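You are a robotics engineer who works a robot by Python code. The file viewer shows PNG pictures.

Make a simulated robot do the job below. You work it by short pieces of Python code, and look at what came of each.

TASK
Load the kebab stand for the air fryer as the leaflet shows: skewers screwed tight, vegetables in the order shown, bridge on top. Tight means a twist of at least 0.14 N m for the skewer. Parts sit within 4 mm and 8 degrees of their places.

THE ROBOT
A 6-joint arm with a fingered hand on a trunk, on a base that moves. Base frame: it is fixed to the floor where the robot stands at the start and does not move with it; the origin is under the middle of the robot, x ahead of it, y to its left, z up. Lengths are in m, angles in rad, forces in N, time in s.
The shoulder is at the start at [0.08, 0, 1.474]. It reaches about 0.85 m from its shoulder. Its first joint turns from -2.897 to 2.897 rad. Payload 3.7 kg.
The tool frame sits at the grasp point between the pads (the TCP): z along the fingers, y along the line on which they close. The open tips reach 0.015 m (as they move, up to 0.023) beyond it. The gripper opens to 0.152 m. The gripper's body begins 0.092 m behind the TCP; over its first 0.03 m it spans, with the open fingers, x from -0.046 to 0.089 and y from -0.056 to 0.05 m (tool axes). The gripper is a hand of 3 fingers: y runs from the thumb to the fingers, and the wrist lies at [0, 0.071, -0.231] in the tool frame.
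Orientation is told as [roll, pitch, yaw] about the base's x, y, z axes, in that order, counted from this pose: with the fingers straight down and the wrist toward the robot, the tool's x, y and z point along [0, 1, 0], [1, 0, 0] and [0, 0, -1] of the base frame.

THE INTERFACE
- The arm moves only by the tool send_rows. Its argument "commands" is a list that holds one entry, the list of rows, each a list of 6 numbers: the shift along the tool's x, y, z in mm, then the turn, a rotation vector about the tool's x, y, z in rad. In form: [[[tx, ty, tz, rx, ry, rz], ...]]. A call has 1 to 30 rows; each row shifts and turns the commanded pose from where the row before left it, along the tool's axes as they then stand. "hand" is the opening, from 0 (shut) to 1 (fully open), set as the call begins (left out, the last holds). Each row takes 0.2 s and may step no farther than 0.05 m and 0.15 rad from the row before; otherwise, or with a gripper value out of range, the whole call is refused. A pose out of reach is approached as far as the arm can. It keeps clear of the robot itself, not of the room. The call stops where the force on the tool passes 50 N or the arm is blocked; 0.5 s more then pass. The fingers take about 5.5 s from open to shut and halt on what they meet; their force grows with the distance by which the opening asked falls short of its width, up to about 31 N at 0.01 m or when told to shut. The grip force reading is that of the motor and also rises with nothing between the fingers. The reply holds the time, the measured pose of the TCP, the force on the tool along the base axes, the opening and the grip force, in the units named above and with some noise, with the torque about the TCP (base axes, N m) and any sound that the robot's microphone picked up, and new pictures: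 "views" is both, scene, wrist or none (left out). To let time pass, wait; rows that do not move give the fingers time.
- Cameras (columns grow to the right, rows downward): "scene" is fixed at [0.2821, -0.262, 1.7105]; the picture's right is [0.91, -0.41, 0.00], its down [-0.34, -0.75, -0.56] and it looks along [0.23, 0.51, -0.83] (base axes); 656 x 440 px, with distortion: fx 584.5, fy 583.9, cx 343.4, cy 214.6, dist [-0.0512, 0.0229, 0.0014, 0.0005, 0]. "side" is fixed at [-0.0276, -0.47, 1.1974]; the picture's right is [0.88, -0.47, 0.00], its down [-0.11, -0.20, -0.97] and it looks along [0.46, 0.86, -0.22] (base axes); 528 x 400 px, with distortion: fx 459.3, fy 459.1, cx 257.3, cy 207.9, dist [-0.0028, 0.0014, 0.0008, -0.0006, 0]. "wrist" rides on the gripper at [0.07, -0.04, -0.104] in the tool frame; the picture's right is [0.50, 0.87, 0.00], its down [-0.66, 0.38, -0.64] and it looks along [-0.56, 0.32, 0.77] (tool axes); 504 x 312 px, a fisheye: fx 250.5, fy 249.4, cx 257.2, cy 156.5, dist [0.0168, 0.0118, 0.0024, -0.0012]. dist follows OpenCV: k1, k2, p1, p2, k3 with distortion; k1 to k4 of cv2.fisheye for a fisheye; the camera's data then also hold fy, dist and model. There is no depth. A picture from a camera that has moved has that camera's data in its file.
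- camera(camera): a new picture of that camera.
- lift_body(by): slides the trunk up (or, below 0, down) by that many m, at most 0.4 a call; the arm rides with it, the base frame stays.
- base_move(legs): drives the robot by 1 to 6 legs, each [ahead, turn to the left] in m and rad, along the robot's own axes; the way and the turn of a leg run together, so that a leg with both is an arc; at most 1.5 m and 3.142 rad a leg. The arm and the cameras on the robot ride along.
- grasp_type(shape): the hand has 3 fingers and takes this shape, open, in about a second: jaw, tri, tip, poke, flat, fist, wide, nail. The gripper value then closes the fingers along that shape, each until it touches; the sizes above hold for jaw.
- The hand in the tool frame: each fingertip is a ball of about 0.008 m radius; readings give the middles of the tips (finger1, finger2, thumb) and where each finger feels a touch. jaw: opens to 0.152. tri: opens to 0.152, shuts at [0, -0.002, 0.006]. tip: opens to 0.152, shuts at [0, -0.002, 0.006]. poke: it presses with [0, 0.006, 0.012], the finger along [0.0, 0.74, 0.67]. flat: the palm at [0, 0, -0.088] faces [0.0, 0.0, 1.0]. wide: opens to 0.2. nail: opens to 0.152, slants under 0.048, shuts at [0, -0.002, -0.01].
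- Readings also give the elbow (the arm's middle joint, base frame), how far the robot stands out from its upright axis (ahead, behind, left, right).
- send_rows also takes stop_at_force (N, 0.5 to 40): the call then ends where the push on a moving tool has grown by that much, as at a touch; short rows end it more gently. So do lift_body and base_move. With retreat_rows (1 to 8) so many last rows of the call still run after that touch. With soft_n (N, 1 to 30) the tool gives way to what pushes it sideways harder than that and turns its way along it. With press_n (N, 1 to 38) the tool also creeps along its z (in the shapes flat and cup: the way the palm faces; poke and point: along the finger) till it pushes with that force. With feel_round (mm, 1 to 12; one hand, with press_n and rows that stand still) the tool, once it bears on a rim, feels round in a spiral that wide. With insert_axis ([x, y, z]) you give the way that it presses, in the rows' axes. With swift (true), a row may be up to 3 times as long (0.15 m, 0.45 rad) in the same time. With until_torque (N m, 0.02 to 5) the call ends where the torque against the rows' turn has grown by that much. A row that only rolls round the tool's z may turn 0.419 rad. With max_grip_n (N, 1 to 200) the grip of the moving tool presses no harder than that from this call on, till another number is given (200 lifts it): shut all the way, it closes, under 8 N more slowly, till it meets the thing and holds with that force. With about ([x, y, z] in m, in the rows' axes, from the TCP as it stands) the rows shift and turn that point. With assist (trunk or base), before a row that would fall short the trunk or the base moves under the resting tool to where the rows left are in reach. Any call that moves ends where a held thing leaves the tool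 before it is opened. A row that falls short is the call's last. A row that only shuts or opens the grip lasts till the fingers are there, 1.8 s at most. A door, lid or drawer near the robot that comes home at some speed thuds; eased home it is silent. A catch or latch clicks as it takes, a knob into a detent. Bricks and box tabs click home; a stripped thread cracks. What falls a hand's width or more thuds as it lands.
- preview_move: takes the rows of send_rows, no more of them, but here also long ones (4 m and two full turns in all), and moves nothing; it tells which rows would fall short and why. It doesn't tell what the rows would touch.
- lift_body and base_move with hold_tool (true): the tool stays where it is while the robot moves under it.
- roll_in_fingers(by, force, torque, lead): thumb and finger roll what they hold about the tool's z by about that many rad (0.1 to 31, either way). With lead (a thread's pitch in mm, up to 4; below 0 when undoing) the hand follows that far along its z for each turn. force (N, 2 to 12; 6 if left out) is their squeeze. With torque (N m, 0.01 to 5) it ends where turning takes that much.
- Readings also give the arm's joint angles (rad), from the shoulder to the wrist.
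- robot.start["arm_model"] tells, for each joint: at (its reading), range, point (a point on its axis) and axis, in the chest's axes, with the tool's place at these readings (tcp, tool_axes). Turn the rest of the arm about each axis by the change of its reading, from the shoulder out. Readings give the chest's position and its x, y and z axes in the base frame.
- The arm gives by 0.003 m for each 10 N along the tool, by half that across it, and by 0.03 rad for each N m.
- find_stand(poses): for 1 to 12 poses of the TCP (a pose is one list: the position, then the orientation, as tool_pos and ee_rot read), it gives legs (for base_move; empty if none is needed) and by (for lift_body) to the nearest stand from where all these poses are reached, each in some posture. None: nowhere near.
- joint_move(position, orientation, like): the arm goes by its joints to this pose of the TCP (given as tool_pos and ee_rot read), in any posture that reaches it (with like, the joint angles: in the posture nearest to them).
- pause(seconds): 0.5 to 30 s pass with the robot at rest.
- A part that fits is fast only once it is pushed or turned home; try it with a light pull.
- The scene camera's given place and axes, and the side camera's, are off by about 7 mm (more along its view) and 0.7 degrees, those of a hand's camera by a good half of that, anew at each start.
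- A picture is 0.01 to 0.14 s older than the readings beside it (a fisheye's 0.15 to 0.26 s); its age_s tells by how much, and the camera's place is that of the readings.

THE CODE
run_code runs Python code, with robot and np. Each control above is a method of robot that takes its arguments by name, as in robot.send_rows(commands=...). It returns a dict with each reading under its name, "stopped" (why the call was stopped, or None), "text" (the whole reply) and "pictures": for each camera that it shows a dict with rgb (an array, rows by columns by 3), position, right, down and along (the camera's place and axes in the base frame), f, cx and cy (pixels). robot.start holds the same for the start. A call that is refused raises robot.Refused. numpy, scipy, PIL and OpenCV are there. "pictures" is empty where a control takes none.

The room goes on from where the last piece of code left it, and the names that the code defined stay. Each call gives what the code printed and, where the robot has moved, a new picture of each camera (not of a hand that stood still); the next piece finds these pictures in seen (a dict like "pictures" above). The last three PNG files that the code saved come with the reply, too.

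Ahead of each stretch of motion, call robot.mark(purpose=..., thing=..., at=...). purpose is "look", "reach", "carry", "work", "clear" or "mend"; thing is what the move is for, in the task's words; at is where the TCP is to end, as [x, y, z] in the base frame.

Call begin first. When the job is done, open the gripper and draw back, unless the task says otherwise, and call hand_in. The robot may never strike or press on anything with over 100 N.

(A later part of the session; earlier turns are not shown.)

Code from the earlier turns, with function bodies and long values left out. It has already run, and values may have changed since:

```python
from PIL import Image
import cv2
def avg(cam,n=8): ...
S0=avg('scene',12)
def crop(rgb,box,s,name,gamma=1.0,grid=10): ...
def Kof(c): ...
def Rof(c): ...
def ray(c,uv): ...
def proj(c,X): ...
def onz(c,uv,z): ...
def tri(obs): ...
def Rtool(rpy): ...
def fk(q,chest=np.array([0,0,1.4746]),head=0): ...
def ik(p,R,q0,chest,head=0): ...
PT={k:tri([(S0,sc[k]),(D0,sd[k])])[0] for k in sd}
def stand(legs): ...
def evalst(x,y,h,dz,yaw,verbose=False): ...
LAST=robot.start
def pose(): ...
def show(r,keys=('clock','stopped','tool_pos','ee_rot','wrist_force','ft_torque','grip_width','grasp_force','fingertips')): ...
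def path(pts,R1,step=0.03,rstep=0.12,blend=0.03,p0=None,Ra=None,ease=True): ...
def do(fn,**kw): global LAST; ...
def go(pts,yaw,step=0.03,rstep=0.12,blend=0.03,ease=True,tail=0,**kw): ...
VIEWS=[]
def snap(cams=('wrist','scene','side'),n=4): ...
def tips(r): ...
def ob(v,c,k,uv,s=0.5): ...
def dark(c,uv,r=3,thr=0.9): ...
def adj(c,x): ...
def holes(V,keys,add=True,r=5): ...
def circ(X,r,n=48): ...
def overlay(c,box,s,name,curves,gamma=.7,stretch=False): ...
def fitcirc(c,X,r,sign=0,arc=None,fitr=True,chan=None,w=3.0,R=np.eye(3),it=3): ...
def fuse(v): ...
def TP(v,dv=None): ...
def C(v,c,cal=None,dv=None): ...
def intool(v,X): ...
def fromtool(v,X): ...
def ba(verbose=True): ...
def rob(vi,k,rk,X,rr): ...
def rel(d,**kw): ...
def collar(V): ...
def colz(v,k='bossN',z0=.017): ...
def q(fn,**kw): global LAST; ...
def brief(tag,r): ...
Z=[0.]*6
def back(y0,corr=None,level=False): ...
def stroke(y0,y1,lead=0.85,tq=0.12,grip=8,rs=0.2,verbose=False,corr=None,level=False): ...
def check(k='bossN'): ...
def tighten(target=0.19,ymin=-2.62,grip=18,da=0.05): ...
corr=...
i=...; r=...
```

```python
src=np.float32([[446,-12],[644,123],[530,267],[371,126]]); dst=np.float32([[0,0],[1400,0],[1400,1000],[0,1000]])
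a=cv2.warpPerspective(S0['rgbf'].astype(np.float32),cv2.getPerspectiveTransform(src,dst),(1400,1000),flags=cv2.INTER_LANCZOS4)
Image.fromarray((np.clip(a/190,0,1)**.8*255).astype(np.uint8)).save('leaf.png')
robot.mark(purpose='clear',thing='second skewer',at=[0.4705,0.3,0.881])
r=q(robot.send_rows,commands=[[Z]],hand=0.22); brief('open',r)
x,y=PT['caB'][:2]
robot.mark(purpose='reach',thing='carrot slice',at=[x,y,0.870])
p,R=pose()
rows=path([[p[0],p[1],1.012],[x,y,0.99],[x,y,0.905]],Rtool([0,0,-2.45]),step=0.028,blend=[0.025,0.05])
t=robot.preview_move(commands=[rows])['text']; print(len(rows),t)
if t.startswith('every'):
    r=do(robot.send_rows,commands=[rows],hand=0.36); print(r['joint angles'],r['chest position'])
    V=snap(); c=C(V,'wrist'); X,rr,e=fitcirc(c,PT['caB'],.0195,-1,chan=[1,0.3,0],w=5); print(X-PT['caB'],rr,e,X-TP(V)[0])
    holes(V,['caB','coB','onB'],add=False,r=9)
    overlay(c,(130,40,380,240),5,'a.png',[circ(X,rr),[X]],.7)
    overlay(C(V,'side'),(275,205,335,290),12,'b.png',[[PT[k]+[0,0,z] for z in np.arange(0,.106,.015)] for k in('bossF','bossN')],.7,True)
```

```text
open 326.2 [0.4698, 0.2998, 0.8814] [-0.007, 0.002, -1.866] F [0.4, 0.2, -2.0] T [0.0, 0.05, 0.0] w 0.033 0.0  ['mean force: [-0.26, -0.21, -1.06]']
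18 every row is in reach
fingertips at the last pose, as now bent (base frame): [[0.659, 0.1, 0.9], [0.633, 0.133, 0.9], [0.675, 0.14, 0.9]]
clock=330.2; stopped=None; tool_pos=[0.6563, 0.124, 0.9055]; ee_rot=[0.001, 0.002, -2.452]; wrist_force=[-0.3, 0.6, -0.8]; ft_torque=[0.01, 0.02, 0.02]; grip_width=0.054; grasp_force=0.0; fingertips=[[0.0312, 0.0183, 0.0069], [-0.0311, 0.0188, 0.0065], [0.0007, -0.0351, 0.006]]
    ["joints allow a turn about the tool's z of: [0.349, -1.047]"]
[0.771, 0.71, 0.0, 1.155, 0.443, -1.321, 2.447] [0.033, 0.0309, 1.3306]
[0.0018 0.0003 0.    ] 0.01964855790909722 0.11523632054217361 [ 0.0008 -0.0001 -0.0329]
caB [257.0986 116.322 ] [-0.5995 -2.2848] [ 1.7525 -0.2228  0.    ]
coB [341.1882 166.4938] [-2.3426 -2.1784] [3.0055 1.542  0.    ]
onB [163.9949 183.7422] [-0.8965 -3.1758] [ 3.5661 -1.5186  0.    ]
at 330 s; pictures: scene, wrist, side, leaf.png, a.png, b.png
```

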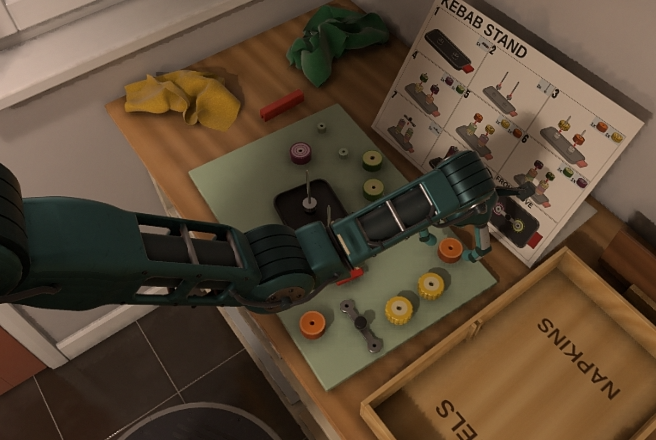

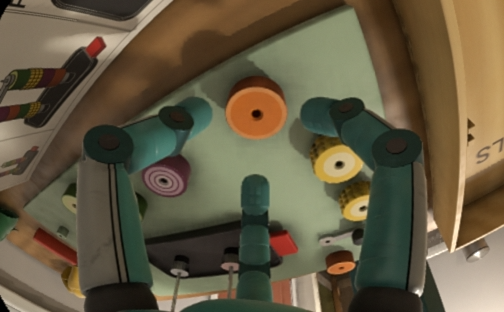

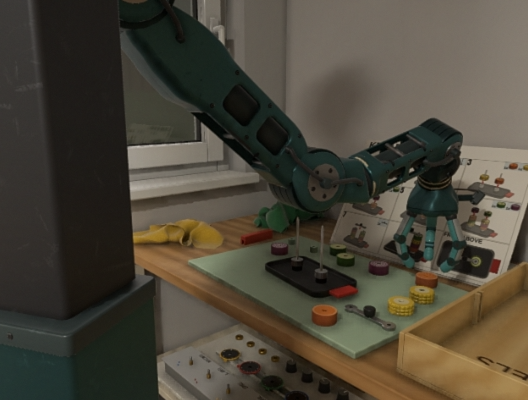

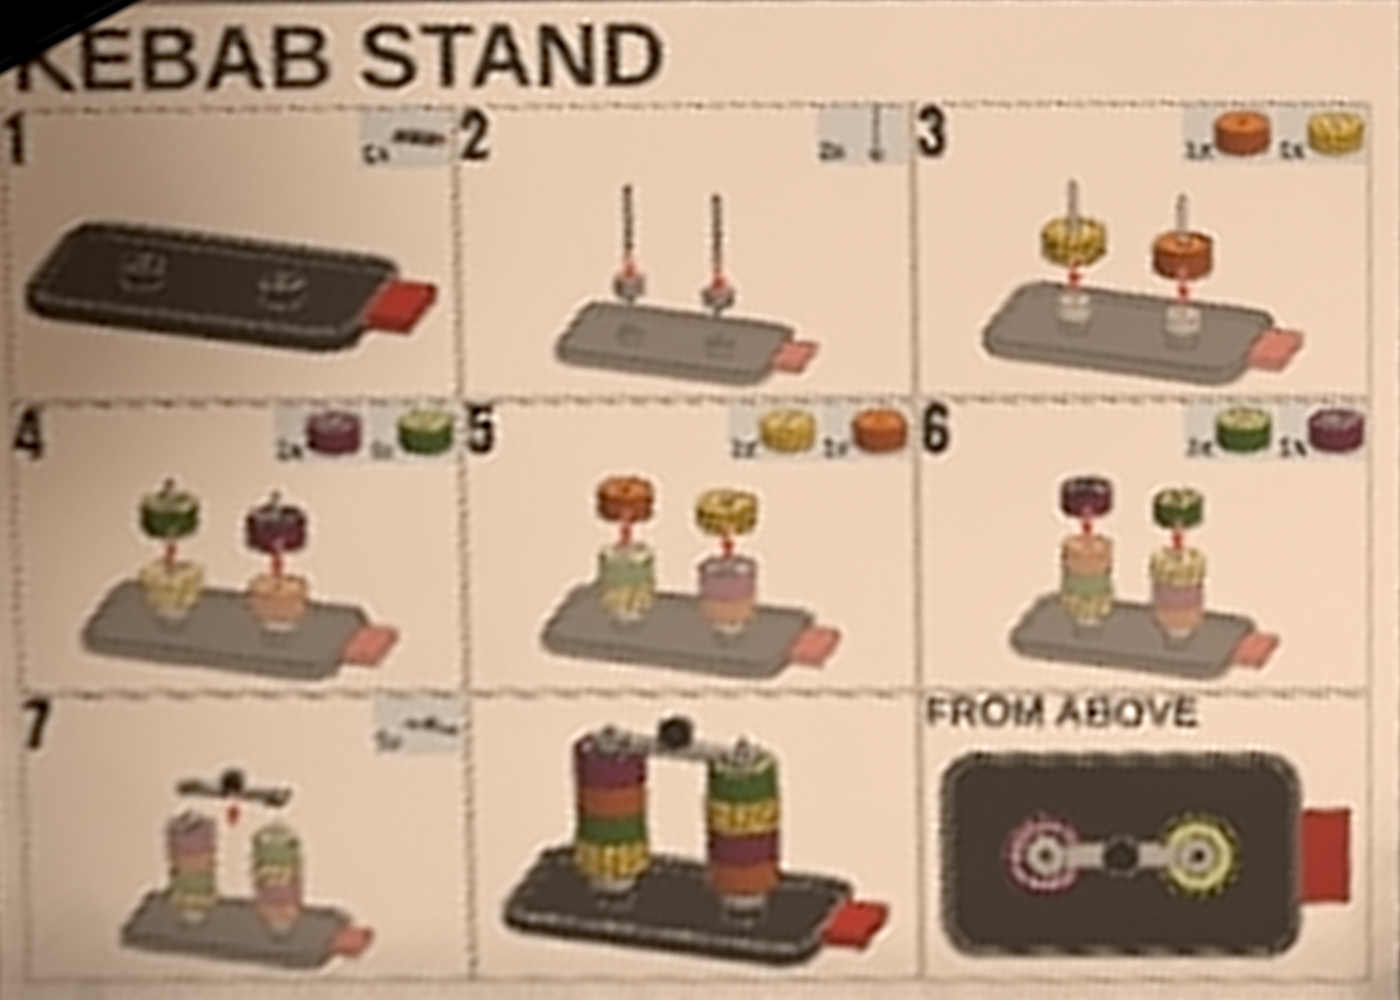

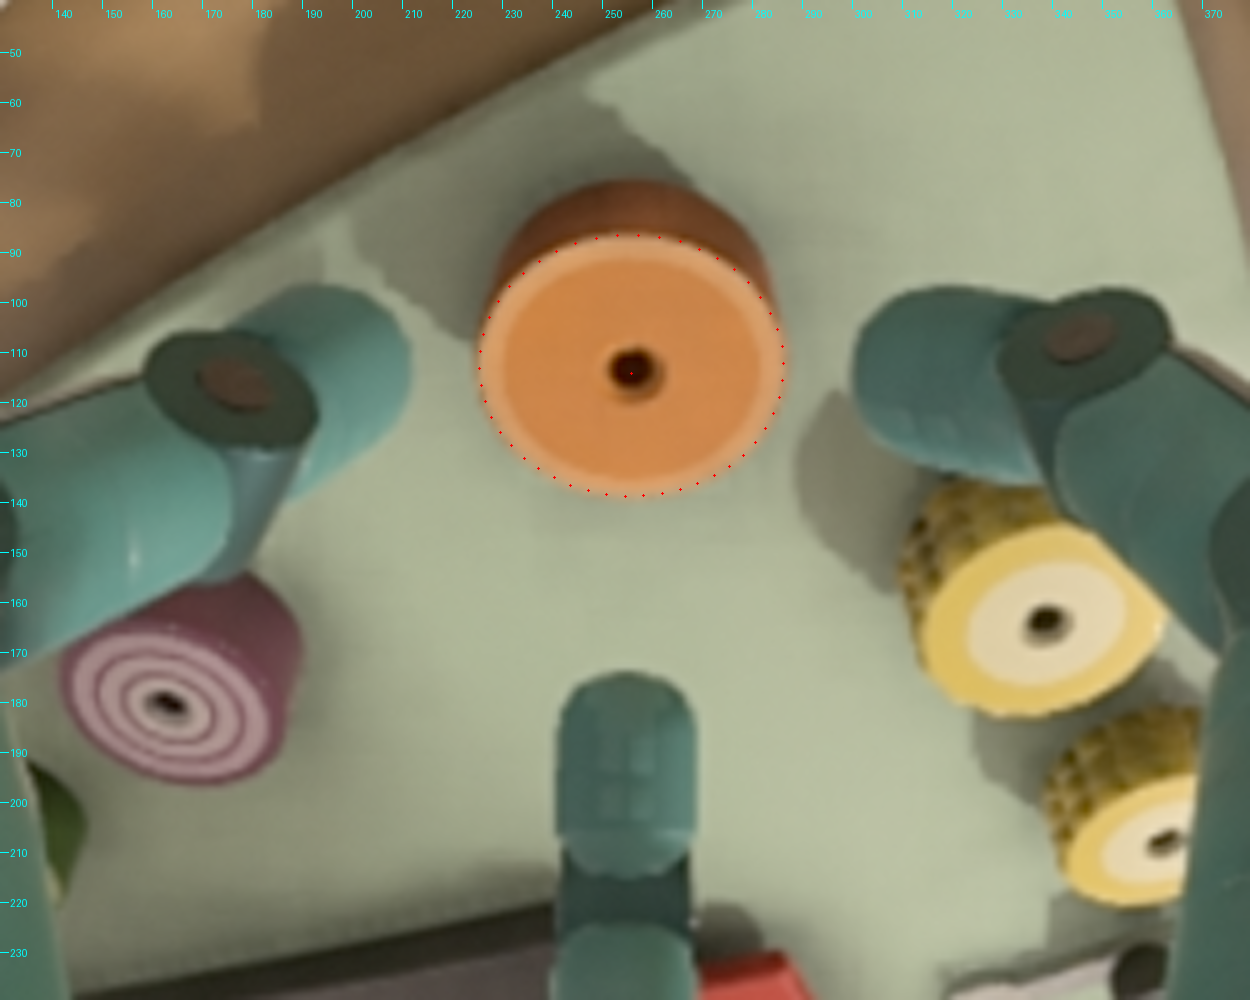

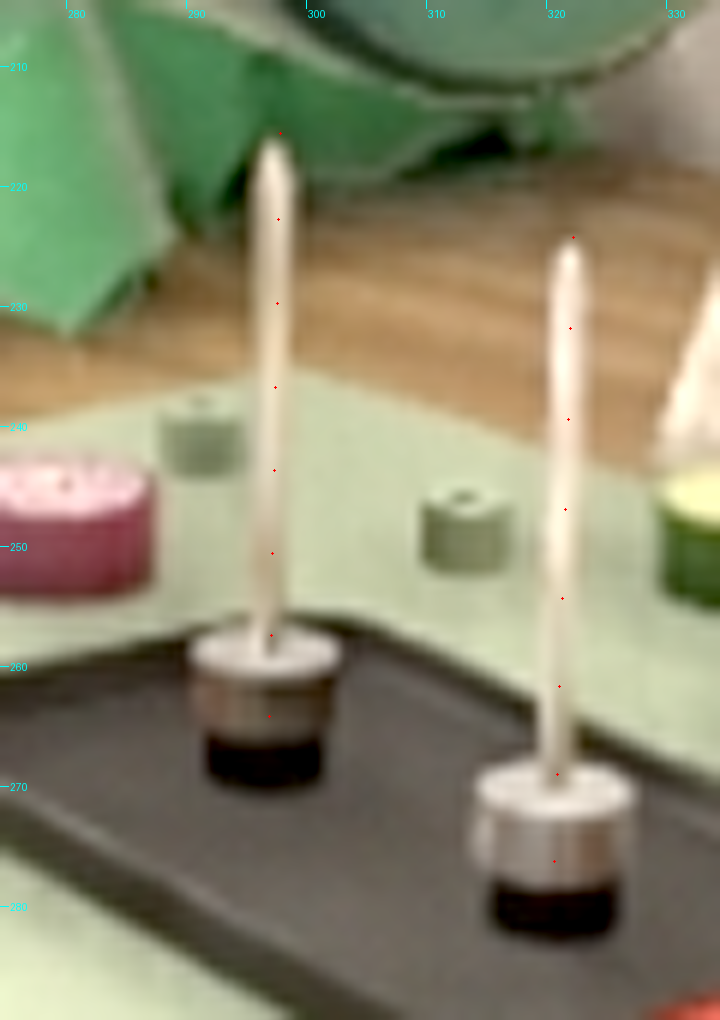

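```python
SK={'N':np.array([0.4735,0.2212]),'F':np.array([0.4697,0.3010])}; ZC=0.8822; ZT=0.9735; VH=0.0202
YAW={'N':-2.25,'F':-2.15}; STACK={'N':[],'F':[]}
EDGE={'ca':(.0197,[1,.3,0]),'zu':(.018,[1,0,1]),'on':(.0172,[1,1,1]),'co':(.0125,[0,0,1]),'collar':(.0123,[1,1,1])}
def vegfit(V,kind,X,w=5):
    c=C(V,'wrist'); r0,ch=EDGE[kind]
    return fitcirc(c,X,r0,-1,chan=ch,w=w)
def vegtop(V,kind,X):
    c=C(V,'wrist'); u=dark(V['wrist'],proj(c,X),9,0.6); X=onz(c,u,X[2]); return vegfit(V,kind,X,2.5)
def tipcentre(r):
    t=np.array(r['fingertips'])[:,:2]; d=np.array([[.866,.5],[-.866,.5],[0,-1]]); return (2/3)*((t*d).sum(1)@d)
def pick(k,to):
    global HELD
    V=VIEWS[-1]; X,rr,e=vegtop(V,k[:2],PT[k]); d=X-TP(V)[0]; print('pick offset',d,rr,e)
    assert np.hypot(*d[:2])<0.006
    p,R=pose(); r=go([p+[d[0],d[1],-.015],p+d+[0,0,-.0012]],None,step=.012,blend=.005)
    assert not r['stopped']
    r=do(robot.send_rows,commands=[[Z]],hand=0,max_grip_n=10)
    assert 0.03<r['grip_width']<0.046
    V=snap(('wrist',),2); X,rr,e=vegtop(V,k[:2],np.r_[TP(V)[0][:2],PT[k][2]]); HELD=intool(V,X); print('held',HELD,rr,e,'tips',tipcentre(r))
    s=SK[to]; robot.mark(purpose='carry',thing=NAME[k[:2]],at=[*s,ZC+VH*(len(STACK[to])+1)-.001])
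    p,R=pose(); u=(p[:2]-s); L=np.linalg.norm(u); u/=L
    pts=[p+[0,0,.06],[*(s+u*min(.09,L-.01)),1.016],[*s,1.016],[*s,1.001]]
    rows=path(pts,Rtool([0,0,YAW[to]]),step=.027,blend=[.03,.03,.0075])
    t=robot.preview_move(commands=[rows])['text']; assert t.startswith('every'),t
    r=do(robot.send_rows,commands=[rows]); assert not r['stopped']
NAME={'ca':'carrot slice','co':'corn slice','zu':'courgette slice','on':'onion slice'}
def aim(k,to):
    V=snap(n=6); c=C(V,'wrist'); H,rr,e=vegtop(V,k[:2],fromtool(V,HELD)); print('held',intool(V,H),rr,e,'tips',tipcentre(V['r']))
    kind=STACK[to][-1][:2] if STACK[to] else 'collar'; z=ZC+VH*len(STACK[to])
    X,r2,e=vegfit(V,kind,np.r_[SK[to],z],3.5 if kind!='on' else 2); print('target',X,X[:2]-SK[to],r2,e)
    d=X-H; print('offset',d)
    i1=overlay(c,(195,30,315,200),6,None,[circ(H,rr),circ(X,r2),[np.r_[X[:2],zz] for zz in np.arange(z,ZT,.01)]],.7)
    u,v=proj(C(V,'side'),np.r_[SK[to],ZT]).astype(int)
    i2=overlay(C(V,'side'),(u-25,v-28,u+25,v+57),12,None,[[np.r_[SK[to],zz] for zz in np.arange(z,1.01,.01)],circ(np.r_[SK[to]-d[:2],H[2]],.02)],.7)
    Image.fromarray(np.hstack([np.array(i1),np.array(i2)])).save('a.png')
    return d
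pick('caB','N'); d=aim('caB','N')
```

```text
pick offset [ 0.0008 -0.0001 -0.0329] 0.019646675063083277 0.11053154062298062
clock=331.6; stopped=None; tool_pos=[0.6558, 0.1237, 0.8716]; ee_rot=[0.002, 0.004, -2.452]; wrist_force=[-0.7, 0.1, 1.3]; ft_torque=[0.0, -0.03, 0.0]; grip_width=0.054; grasp_force=0.0; fingertips=[[0.0312, 0.0183, 0.0069], [-0.0311, 0.0188, 0.0065], [0.0007, -0.0351, 0.006]]
    ["joints allow a turn about the tool's z of: [0.524, -0.873]"]
clock=332.9; stopped=None; tool_pos=[0.6558, 0.1235, 0.8715]; ee_rot=[0.002, 0.004, -2.452]; wrist_force=[0.2, -0.6, -0.5]; ft_torque=[0.03, 0.04, 0.01]; grip_width=0.0363; grasp_force=6.9; fingertips=[[0.0232, 0.0128, 0.0064], [-0.023, 0.0131, 0.0059], [0.0002, -0.0247, 0.0063]]
    ['mean force: [-0.03, 0.11, 0.06]', 'touch: [[0.0173, 0.0116, 0.0065], [-0.017, 0.012, 0.0066], [0.0001, -0.0184, 0.0055]]', "joints allow a turn about the tool's z of: [0.524, -0.873]"]
held [-0.0012  0.0013  0.0001] 0.020169423300126332 0.12582830041271525 tips [0.     0.0012]
clock=336.0; stopped=None; tool_pos=[0.473, 0.2215, 1.0021]; ee_rot=[-0.001, 0.001, -2.249]; wrist_force=[-1.2, 0.1, -0.5]; ft_torque=[0.03, 0.01, 0.03]; grip_width=0.0371; grasp_force=6.9; fingertips=[[0.0232, 0.0128, 0.0064], [-0.023, 0.0131, 0.0059], [0.0002, -0.0247, 0.0063]]
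    ['touch: [[0.0162, 0.0108, 0.0059], [-0.017, 0.0121, 0.0063], [-0.0004, -0.0187, 0.0064]]', "joints allow a turn about the tool's z of: [0.349, -0.175]"]
held [-0.0016  0.0019  0.0001] 0.020150973380209224 0.378776610877275 tips [0.     0.0012]
target [0.4734 0.2208 0.8822] [-0.0001 -0.0004] 0.01252211481639602 0.09405673578338769
offset [ 0.0032 -0.0002 -0.1188]
at 336 s; pictures: scene, wrist, side, a.png
```

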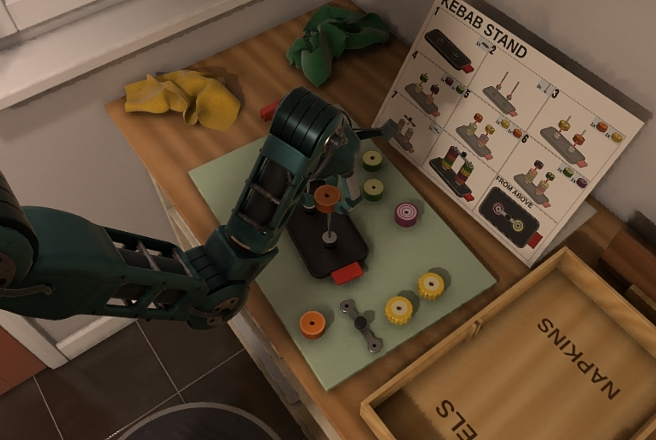

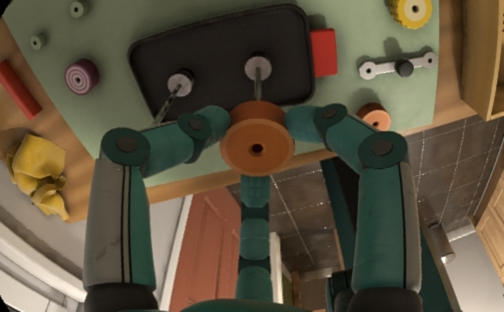

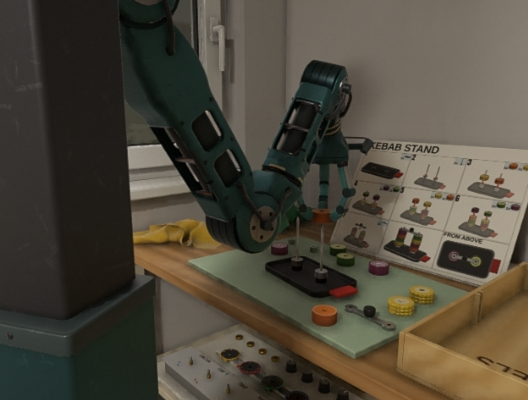

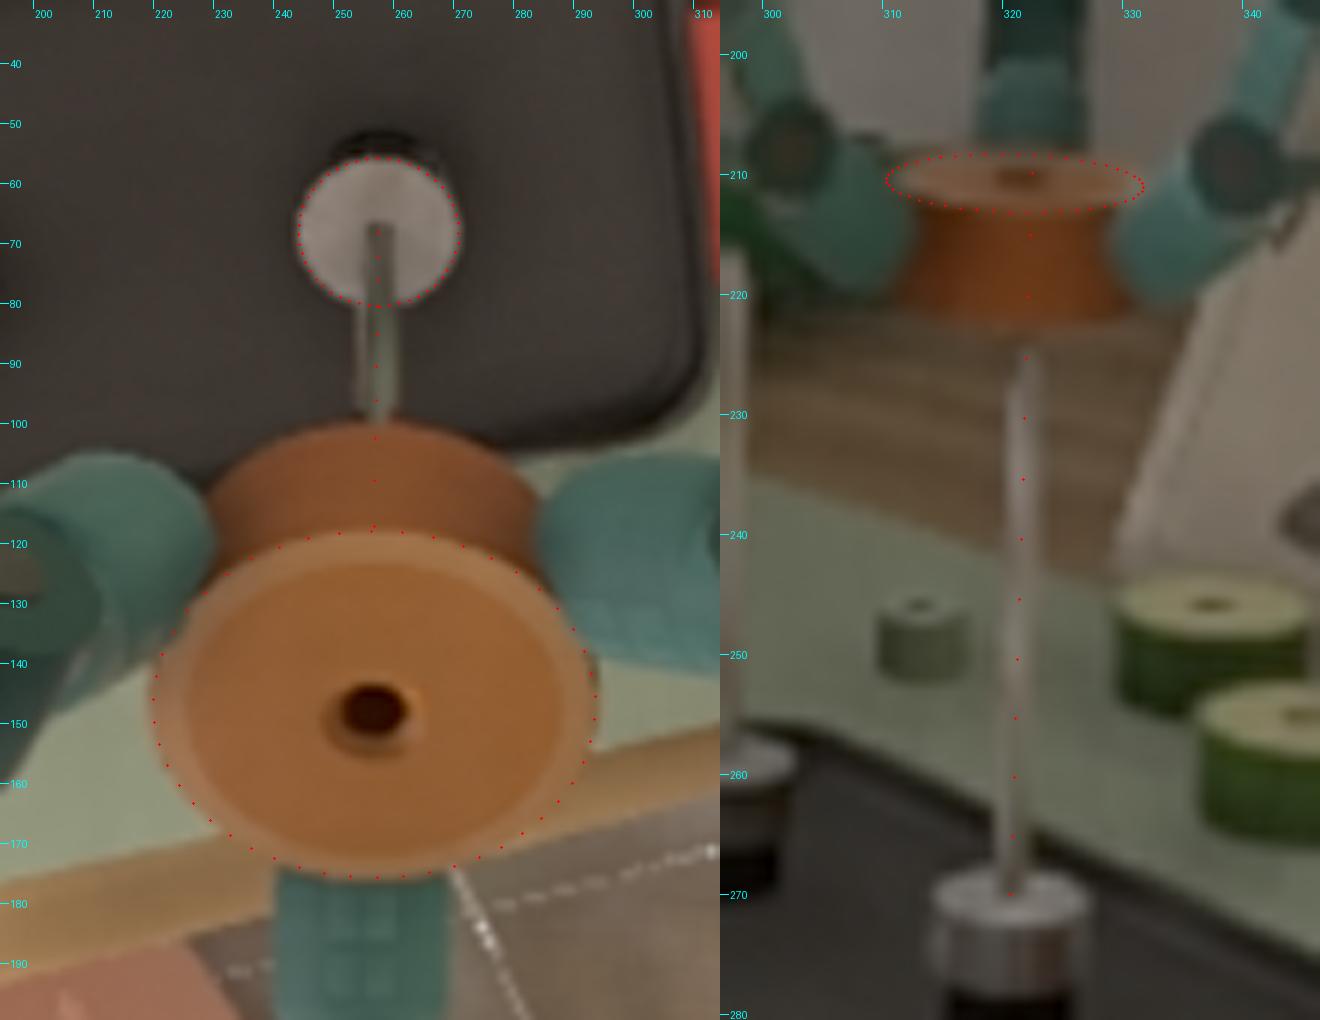

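```python
def thread(d,to,f=5,over=0.004):
    p,R=pose(); zt=ZC+VH*(len(STACK[to])+1)-0.0012
    a=p+[d[0],d[1],-.004]; b=np.r_[a[:2],0.984]; e=np.r_[a[:2],min(zt+.004,0.982)]; g=np.r_[a[:2],zt-over]
    rows=path([a],R,step=.0025,ease=False)+path([b],R,step=.003,ease=False,p0=a,Ra=R)+path([e],R,step=.01,ease=False,p0=b,Ra=R)+path([g],R,step=.0014,ease=False,p0=e,Ra=R)
    print('rows',len(rows),'seat z',zt)
    return do(robot.send_rows,commands=[rows],stop_at_force=f)
def look(to):
    V=snap(n=6); u,v=proj(C(V,'side'),np.r_[SK[to],ZT]).astype(int)
    i1=overlay(C(V,'wrist'),(195,90,315,260),6,None,[],.7)
    i2=overlay(C(V,'side'),(278,205,348,290),12,None,[[np.r_[SK[t],ZC+VH*i] for i in range(5)] for t in 'NF'],.7)
    Image.fromarray(np.hstack([np.array(i1),np.array(i2)])).save('b.png'); return V
r=thread([.0016,0],'N'); V=look('N')
```

```text
rows 21 seat z 0.9012
clock=342.5; stopped=stopped in row 21: the force on the tool changed by as much as was asked; the commanded pose now lies on the row's line, as far along as the tool got; tool_pos=[0.4743, 0.2208, 0.9]; ee_rot=[-0.001, 0.003, -2.249]; wrist_force=[0.2, -0.2, 0.6]; ft_torque=[-0.02, -0.02, 0.0]; grip_width=0.037; grasp_force=10.2; fingertips=[[0.0232, 0.0128, 0.0064], [-0.0235, 0.0136, 0.0053], [0.0002, -0.0244, 0.0063]]
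    ['touch: [[0.0167, 0.0111, 0.0066], [-0.017, 0.0118, 0.0045], [0.0003, -0.0194, 0.0058]]', "joints allow a turn about the tool's z of: [0.349, -0.873]", "stopped in row 21: the force on the tool changed by as much as was asked; the commanded pose now lies on the row's line, as far along as the tool got"]
at 342 s; pictures: scene, wrist, side, b.png
```

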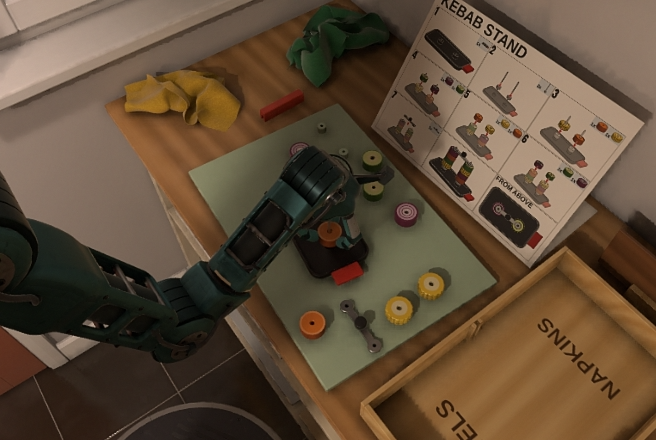

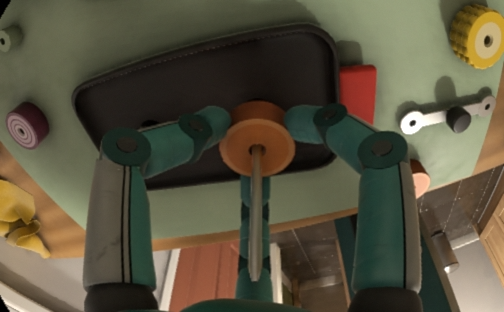

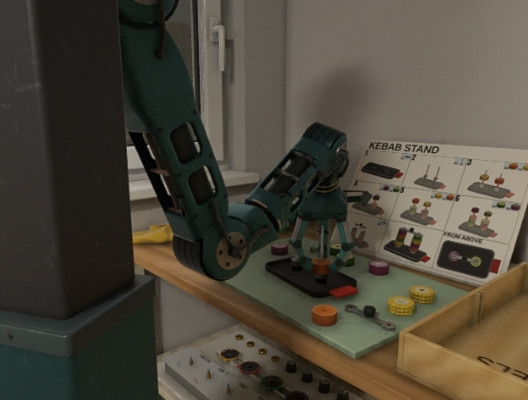

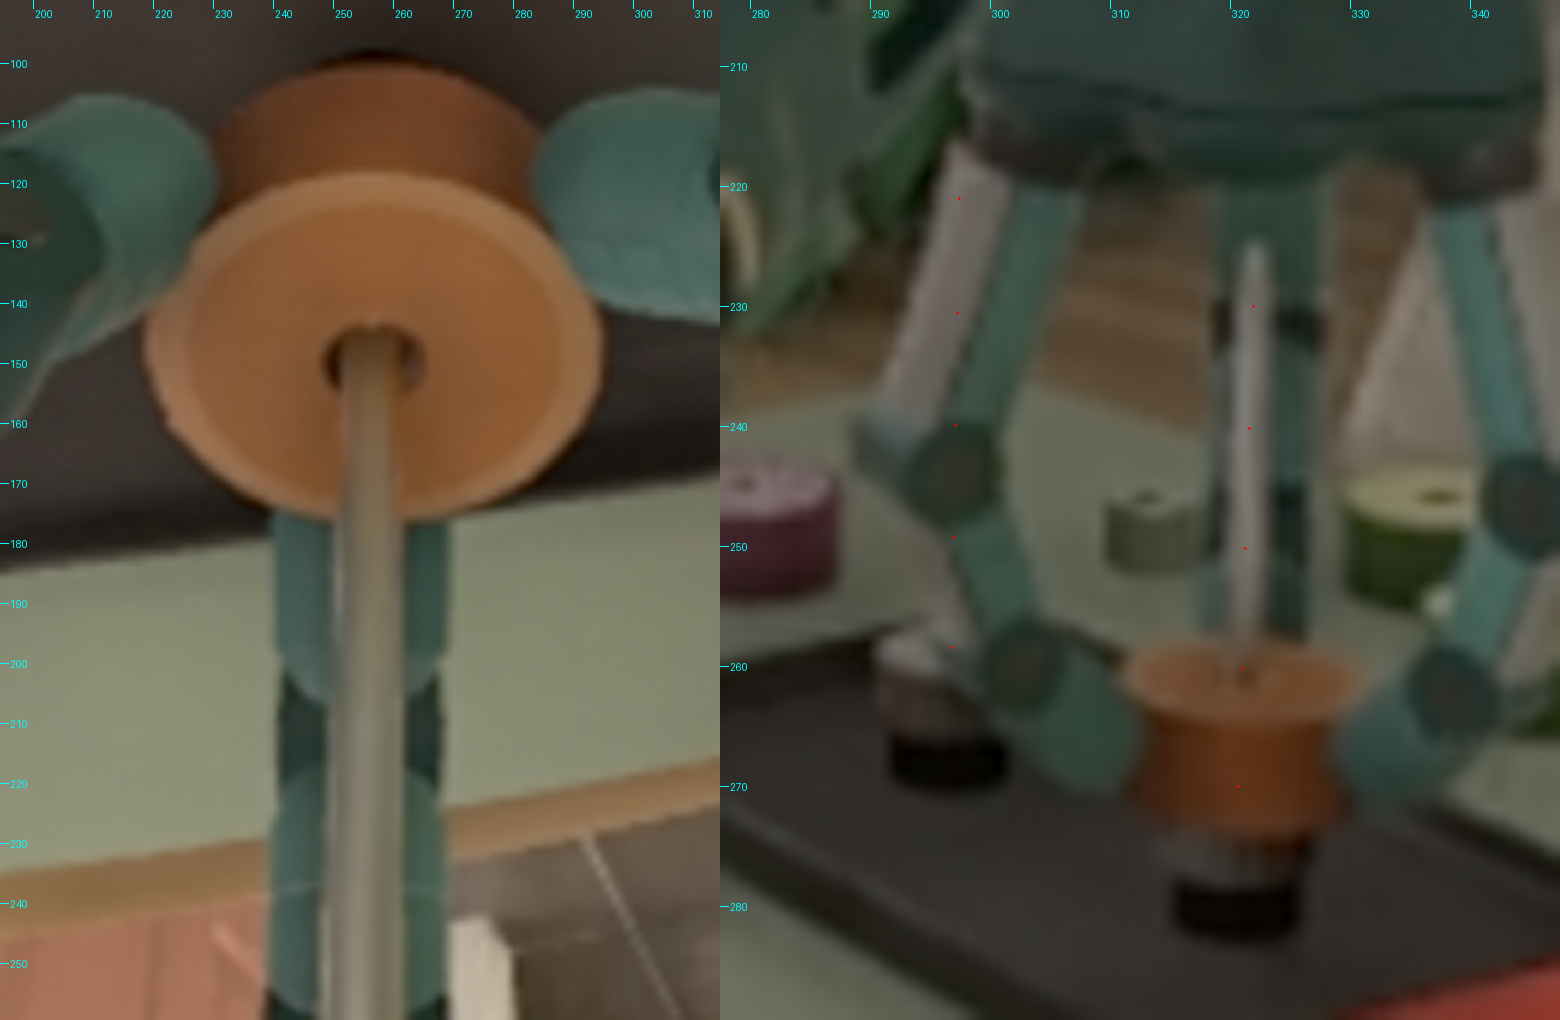

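```python
def reach(k,yaw,last,hand=0.36,rel_open=0.32,zh=0.905):
    p,R=pose(); robot.mark(purpose='clear',thing=last,at=[float(v) for v in p])
    r=q(robot.send_rows,commands=[[Z]],hand=rel_open); brief('open',r)
    x,y=PT[k][:2]; robot.mark(purpose='reach',thing=NAME[k[:2]],at=[x,y,0.870])
    p,R=pose(); u=np.array([x,y])-p[:2]; L=np.linalg.norm(u); u/=L
    rows=path([[p[0],p[1],1.005],[*(p[:2]+u*min(.075,L*.6)),1.005],[x,y,0.95],[x,y,zh]],Rtool([0,0,yaw]),step=0.028,blend=[0.025,0.03,0.03])
    t=robot.preview_move(commands=[rows])['text']; assert t.startswith('every'),t
    r=q(robot.send_rows,commands=[rows],hand=hand); brief('hover',r); assert not r['stopped']
    return snap()
def heldpos(V,kind,z_tool):
    c=C(V,'wrist'); X,rr,e=vegtop(V,kind,fromtool(V,[0,0,z_tool])); Y=c['position']+(X-c['position'])*RH/rr
    a,b,t=intool(V,X),intool(V,Y),tipcentre(V['r'])
    h=.35*a+.65*b; h[:2]=.65*h[:2]+.35*t
    print('held by z',a*1000,'by size',b*1000,'tips',t*1000,'e',round(e,2)); return h
def pick(k,to):
    global HELD,RH,ZH
    V=VIEWS[-1]; X,RH,e=vegtop(V,k[:2],PT[k]); d=X-TP(V)[0]; print('pick offset',d,RH,e)
    overlay(C(V,'wrist'),(170,50,340,200),5,'c.png',[circ(X,RH),[X]],.7)
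    assert np.hypot(*d[:2])<0.006
    p,R=pose(); rows=path([p+[d[0],d[1],-.015],p+d+[0,0,-.0015]],R,step=.012,blend=.005)
    r=q(robot.send_rows,commands=[rows]); brief('down',r); assert not r['stopped']
    r=q(robot.send_rows,commands=[[Z]],hand=0,max_grip_n=10); brief('shut',r); assert 0.028<r['grip_width']<0.046
    V=snap(('wrist',),2); ZH=TP(V)[0][2]-PT[k][2]; HELD=heldpos(V,k[:2],ZH)
    s=SK[to]-(Rtool([0,0,YAW[to]])@HELD)[:2]; robot.mark(purpose='carry',thing=NAME[k[:2]],at=[*s,ZC+VH*(len(STACK[to])+1)-.001])
    p,R=pose(); u=(p[:2]-s); L=np.linalg.norm(u); u/=L
    pts=[p+[0,0,.06],[*(s+u*min(.09,L-.04)),1.014],[*s,1.014],[*s,1.001]]
    rows=path(pts,Rtool([0,0,YAW[to]]),step=.027,blend=[.03,.03,.0065])
    t=robot.preview_move(commands=[rows])['text']; assert t.startswith('every'),t
    r=q(robot.send_rows,commands=[rows]); brief('over',r); assert not r['stopped']
def aim(k,to):
    V=snap(n=6); c=C(V,'wrist'); H=fromtool(V,heldpos(V,k[:2],ZH))
    kind=STACK[to][-1][:2] if STACK[to] else 'collar'; z=ZC+VH*len(STACK[to])
    X,r2,e=vegfit(V,kind,np.r_[SK[to],z],3 if kind!='on' else 2); print('target',X,(X[:2]-SK[to])*1000,r2,e)
    d=X-H; print('offset',d*1000)
    i1=overlay(c,(195,30,315,200),6,None,[circ(H,RH),circ(X,r2),[np.r_[X[:2],zz] for zz in np.arange(z,ZT,.01)]],.7)
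    u,v=proj(C(V,'side'),np.r_[SK[to],ZT]).astype(int)
    i2=overlay(C(V,'side'),(u-25,v-28,u+25,v+57),12,None,[[np.r_[SK[to],zz] for zz in np.arange(z,0.985,.01)],[np.r_[SK[to]-d[:2],H[2]]],circ(np.r_[SK[to]-d[:2],H[2]],.02)],.7)
    Image.fromarray(np.hstack([np.array(i1),np.array(i2)])).save('a.png')
    return d
ZC=0.8817; VH=0.020
STACK['N'].append('caB')
V=reach('coB',-2.45,'carrot slice'); pick('coB','F'); d=aim('coB','F')
```

```text
open 343.8 [0.4744, 0.2209, 0.8995] [-0.001, 0.001, -2.249] F [0.3, -0.3, 0.1] T [-0.01, -0.01, 0.0] w 0.0482 0.1  ['mean force: [0.27, 0.03, 0.65]']
hover 347.0 [0.5937, 0.0769, 0.9039] [0.006, -0.002, -2.449] F [-0.7, 0.2, -0.5] T [-0.01, -0.02, 0.03] w 0.0549 0.0  
pick offset [-0.     -0.0006 -0.0319] 0.012867334098560057 0.05003998564246812
down 348.2 [0.5924, 0.0775, 0.8699] [0.006, -0.001, -2.447] F [0.4, -0.4, 0.2] T [0.01, 0.0, 0.01] w 0.0549 0.0  
shut 349.5 [0.5927, 0.0773, 0.8701] [0.006, -0.001, -2.447] F [-0.8, -0.7, 0.5] T [-0.04, 0.02, 0.02] w 0.0393 10.3  ['mean force: [0.09, 0.15, 0.06]']
held by z [-0.8179  1.4514 -1.5184] by size [ 0.3379  0.7764 -3.1923] tips [-0.3556  1.9483] e 0.08
over 353.0 [0.4699, 0.3004, 1.0032] [-0.005, 0.003, -2.156] F [0.3, 0.2, -1.1] T [-0.01, 0.03, -0.01] w 0.0392 10.8  
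held by z [-1.2471  1.7912 -1.5135] by size [ 0.17    0.9618 -3.5539] tips [-0.3556  1.9483] e 0.08
target [0.4696 0.301  0.8817] [-0.0947  0.0145] 0.012542077816647125 0.09312099375220323
offset [   0.1042    2.046  -123.9145]
at 353 s; pictures: scene, wrist, side, c.png, a.png
```

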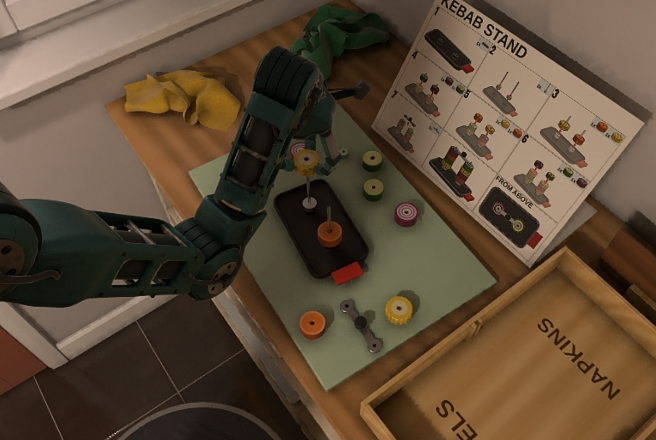

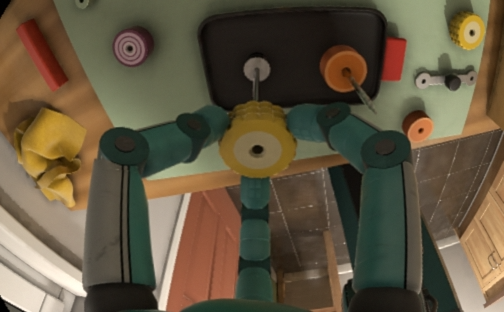

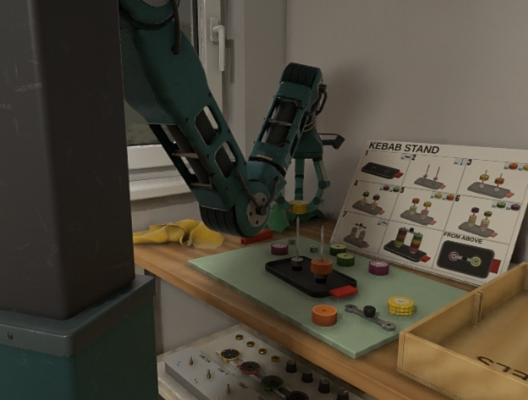

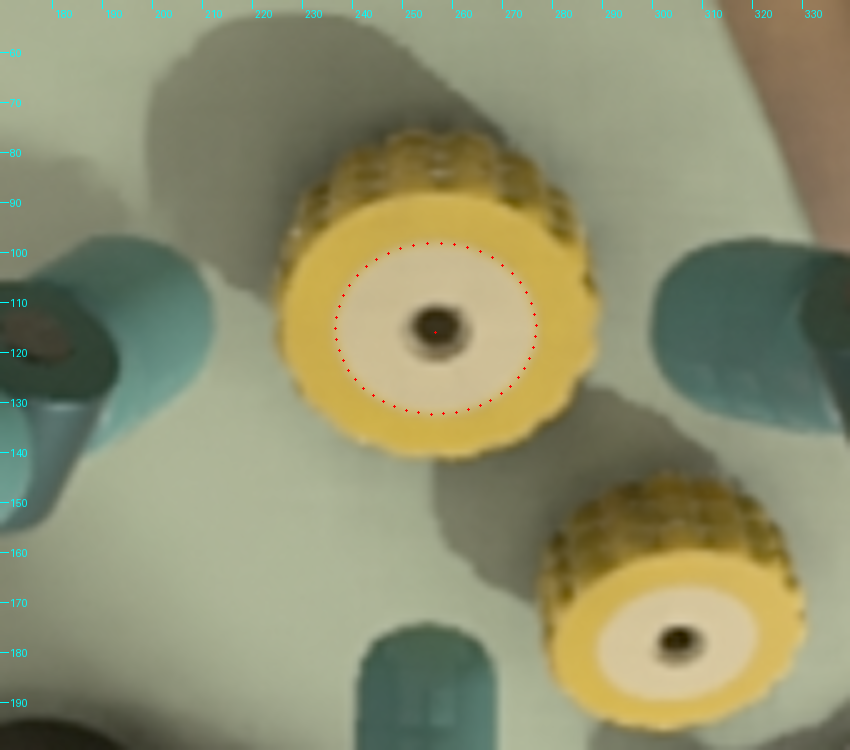

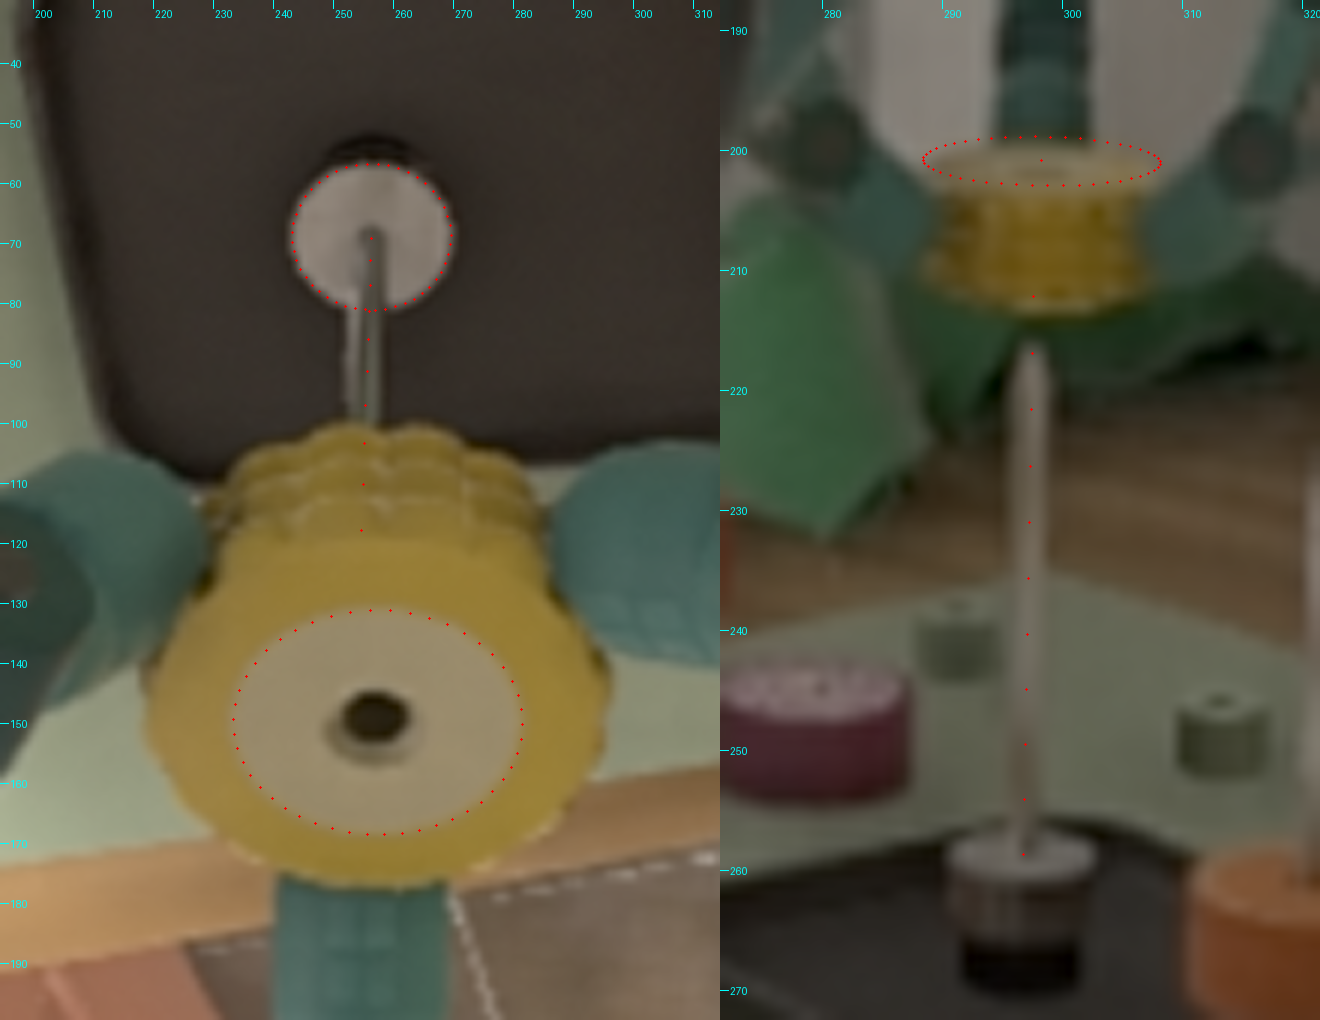

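```python
def place(d,k,to):
    r=thread(d,to); V=look(to); zt=ZC+VH*(len(STACK[to])+1)
    err=TP(V)[0][2]-ZH-zt; print('top above its place by mm',err*1000)
    assert abs(err)<0.003
    STACK[to].append(k)
place([.0001,.0018],'coB','F')
V=reach('onB',-2.35,'corn slice',rel_open=0.34); pick('onB','N'); d=aim('onB','N')
```

```text
rows 22 seat z 0.9005000000000001
clock=359.5; stopped=None; tool_pos=[0.472, 0.3034, 0.8995]; ee_rot=[-0.005, 0.005, -2.156]; wrist_force=[-1.0, 0.0, 4.3]; ft_torque=[-0.08, 0.01, 0.02]; grip_width=0.0398; grasp_force=10.1; fingertips=[[0.0238, 0.0134, 0.0048], [-0.0244, 0.0132, 0.0049], [0.0003, -0.0243, 0.0043]]
    ['touch: [[0.0197, 0.0122, 0.0053], [-0.0181, 0.0115, 0.0052], [0.0003, -0.0198, 0.0046]]', "joints allow a turn about the tool's z of: [0.175, -1.047]"]
top above its place by mm -1.0215770348379616
open 361.1 [0.472, 0.3033, 0.8994] [-0.005, 0.003, -2.156] F [0.2, 0.5, -0.3] T [0.02, -0.01, 0.02] w 0.0523 0.0  ['mean force: [-0.25, -0.25, 0.4]']
hover 364.4 [0.6208, 0.2198, 0.9023] [-0.002, -0.003, -2.348] F [-0.7, 0.0, -0.1] T [0.01, 0.01, -0.04] w 0.0563 0.1  
pick offset [ 0.0009  0.0013 -0.0308] 0.017641798205423602 0.09074403967718686
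down 365.8 [0.6193, 0.2223, 0.8702] [-0.002, -0.001, -2.348] F [-0.8, 0.3, -0.1] T [0.02, 0.0, -0.04] w 0.0563 0.0  
shut 367.4 [0.6195, 0.2223, 0.8705] [-0.002, -0.001, -2.348] F [0.0, 0.3, 0.1] T [-0.02, -0.01, 0.01] w 0.0384 7.1  ['mean force: [0.0, 0.09, 0.47]']
held by z [-0.557   1.1962 -1.0753] by size [ 0.0516  0.8416 -1.9636] tips [1.033  1.6304] e 0.09
over 370.3 [0.476, 0.2213, 1.0002] [0.0, 0.002, -2.253] F [-0.4, 0.0, 0.5] T [0.01, 0.02, 0.01] w 0.0377 7.2  
held by z [-0.2848  1.1059 -1.0797] by size [ 0.0731  0.897  -1.604 ] tips [1.3984 1.4194] e 0.13
target [0.4741 0.2201 0.9017] [ 0.5923 -1.1484] 0.020299441159857587 0.10998748884304357
offset [  -0.4868    0.0722 -100.3229]
at 370 s; pictures: scene, wrist, side, b.png, c.png, a.png
```

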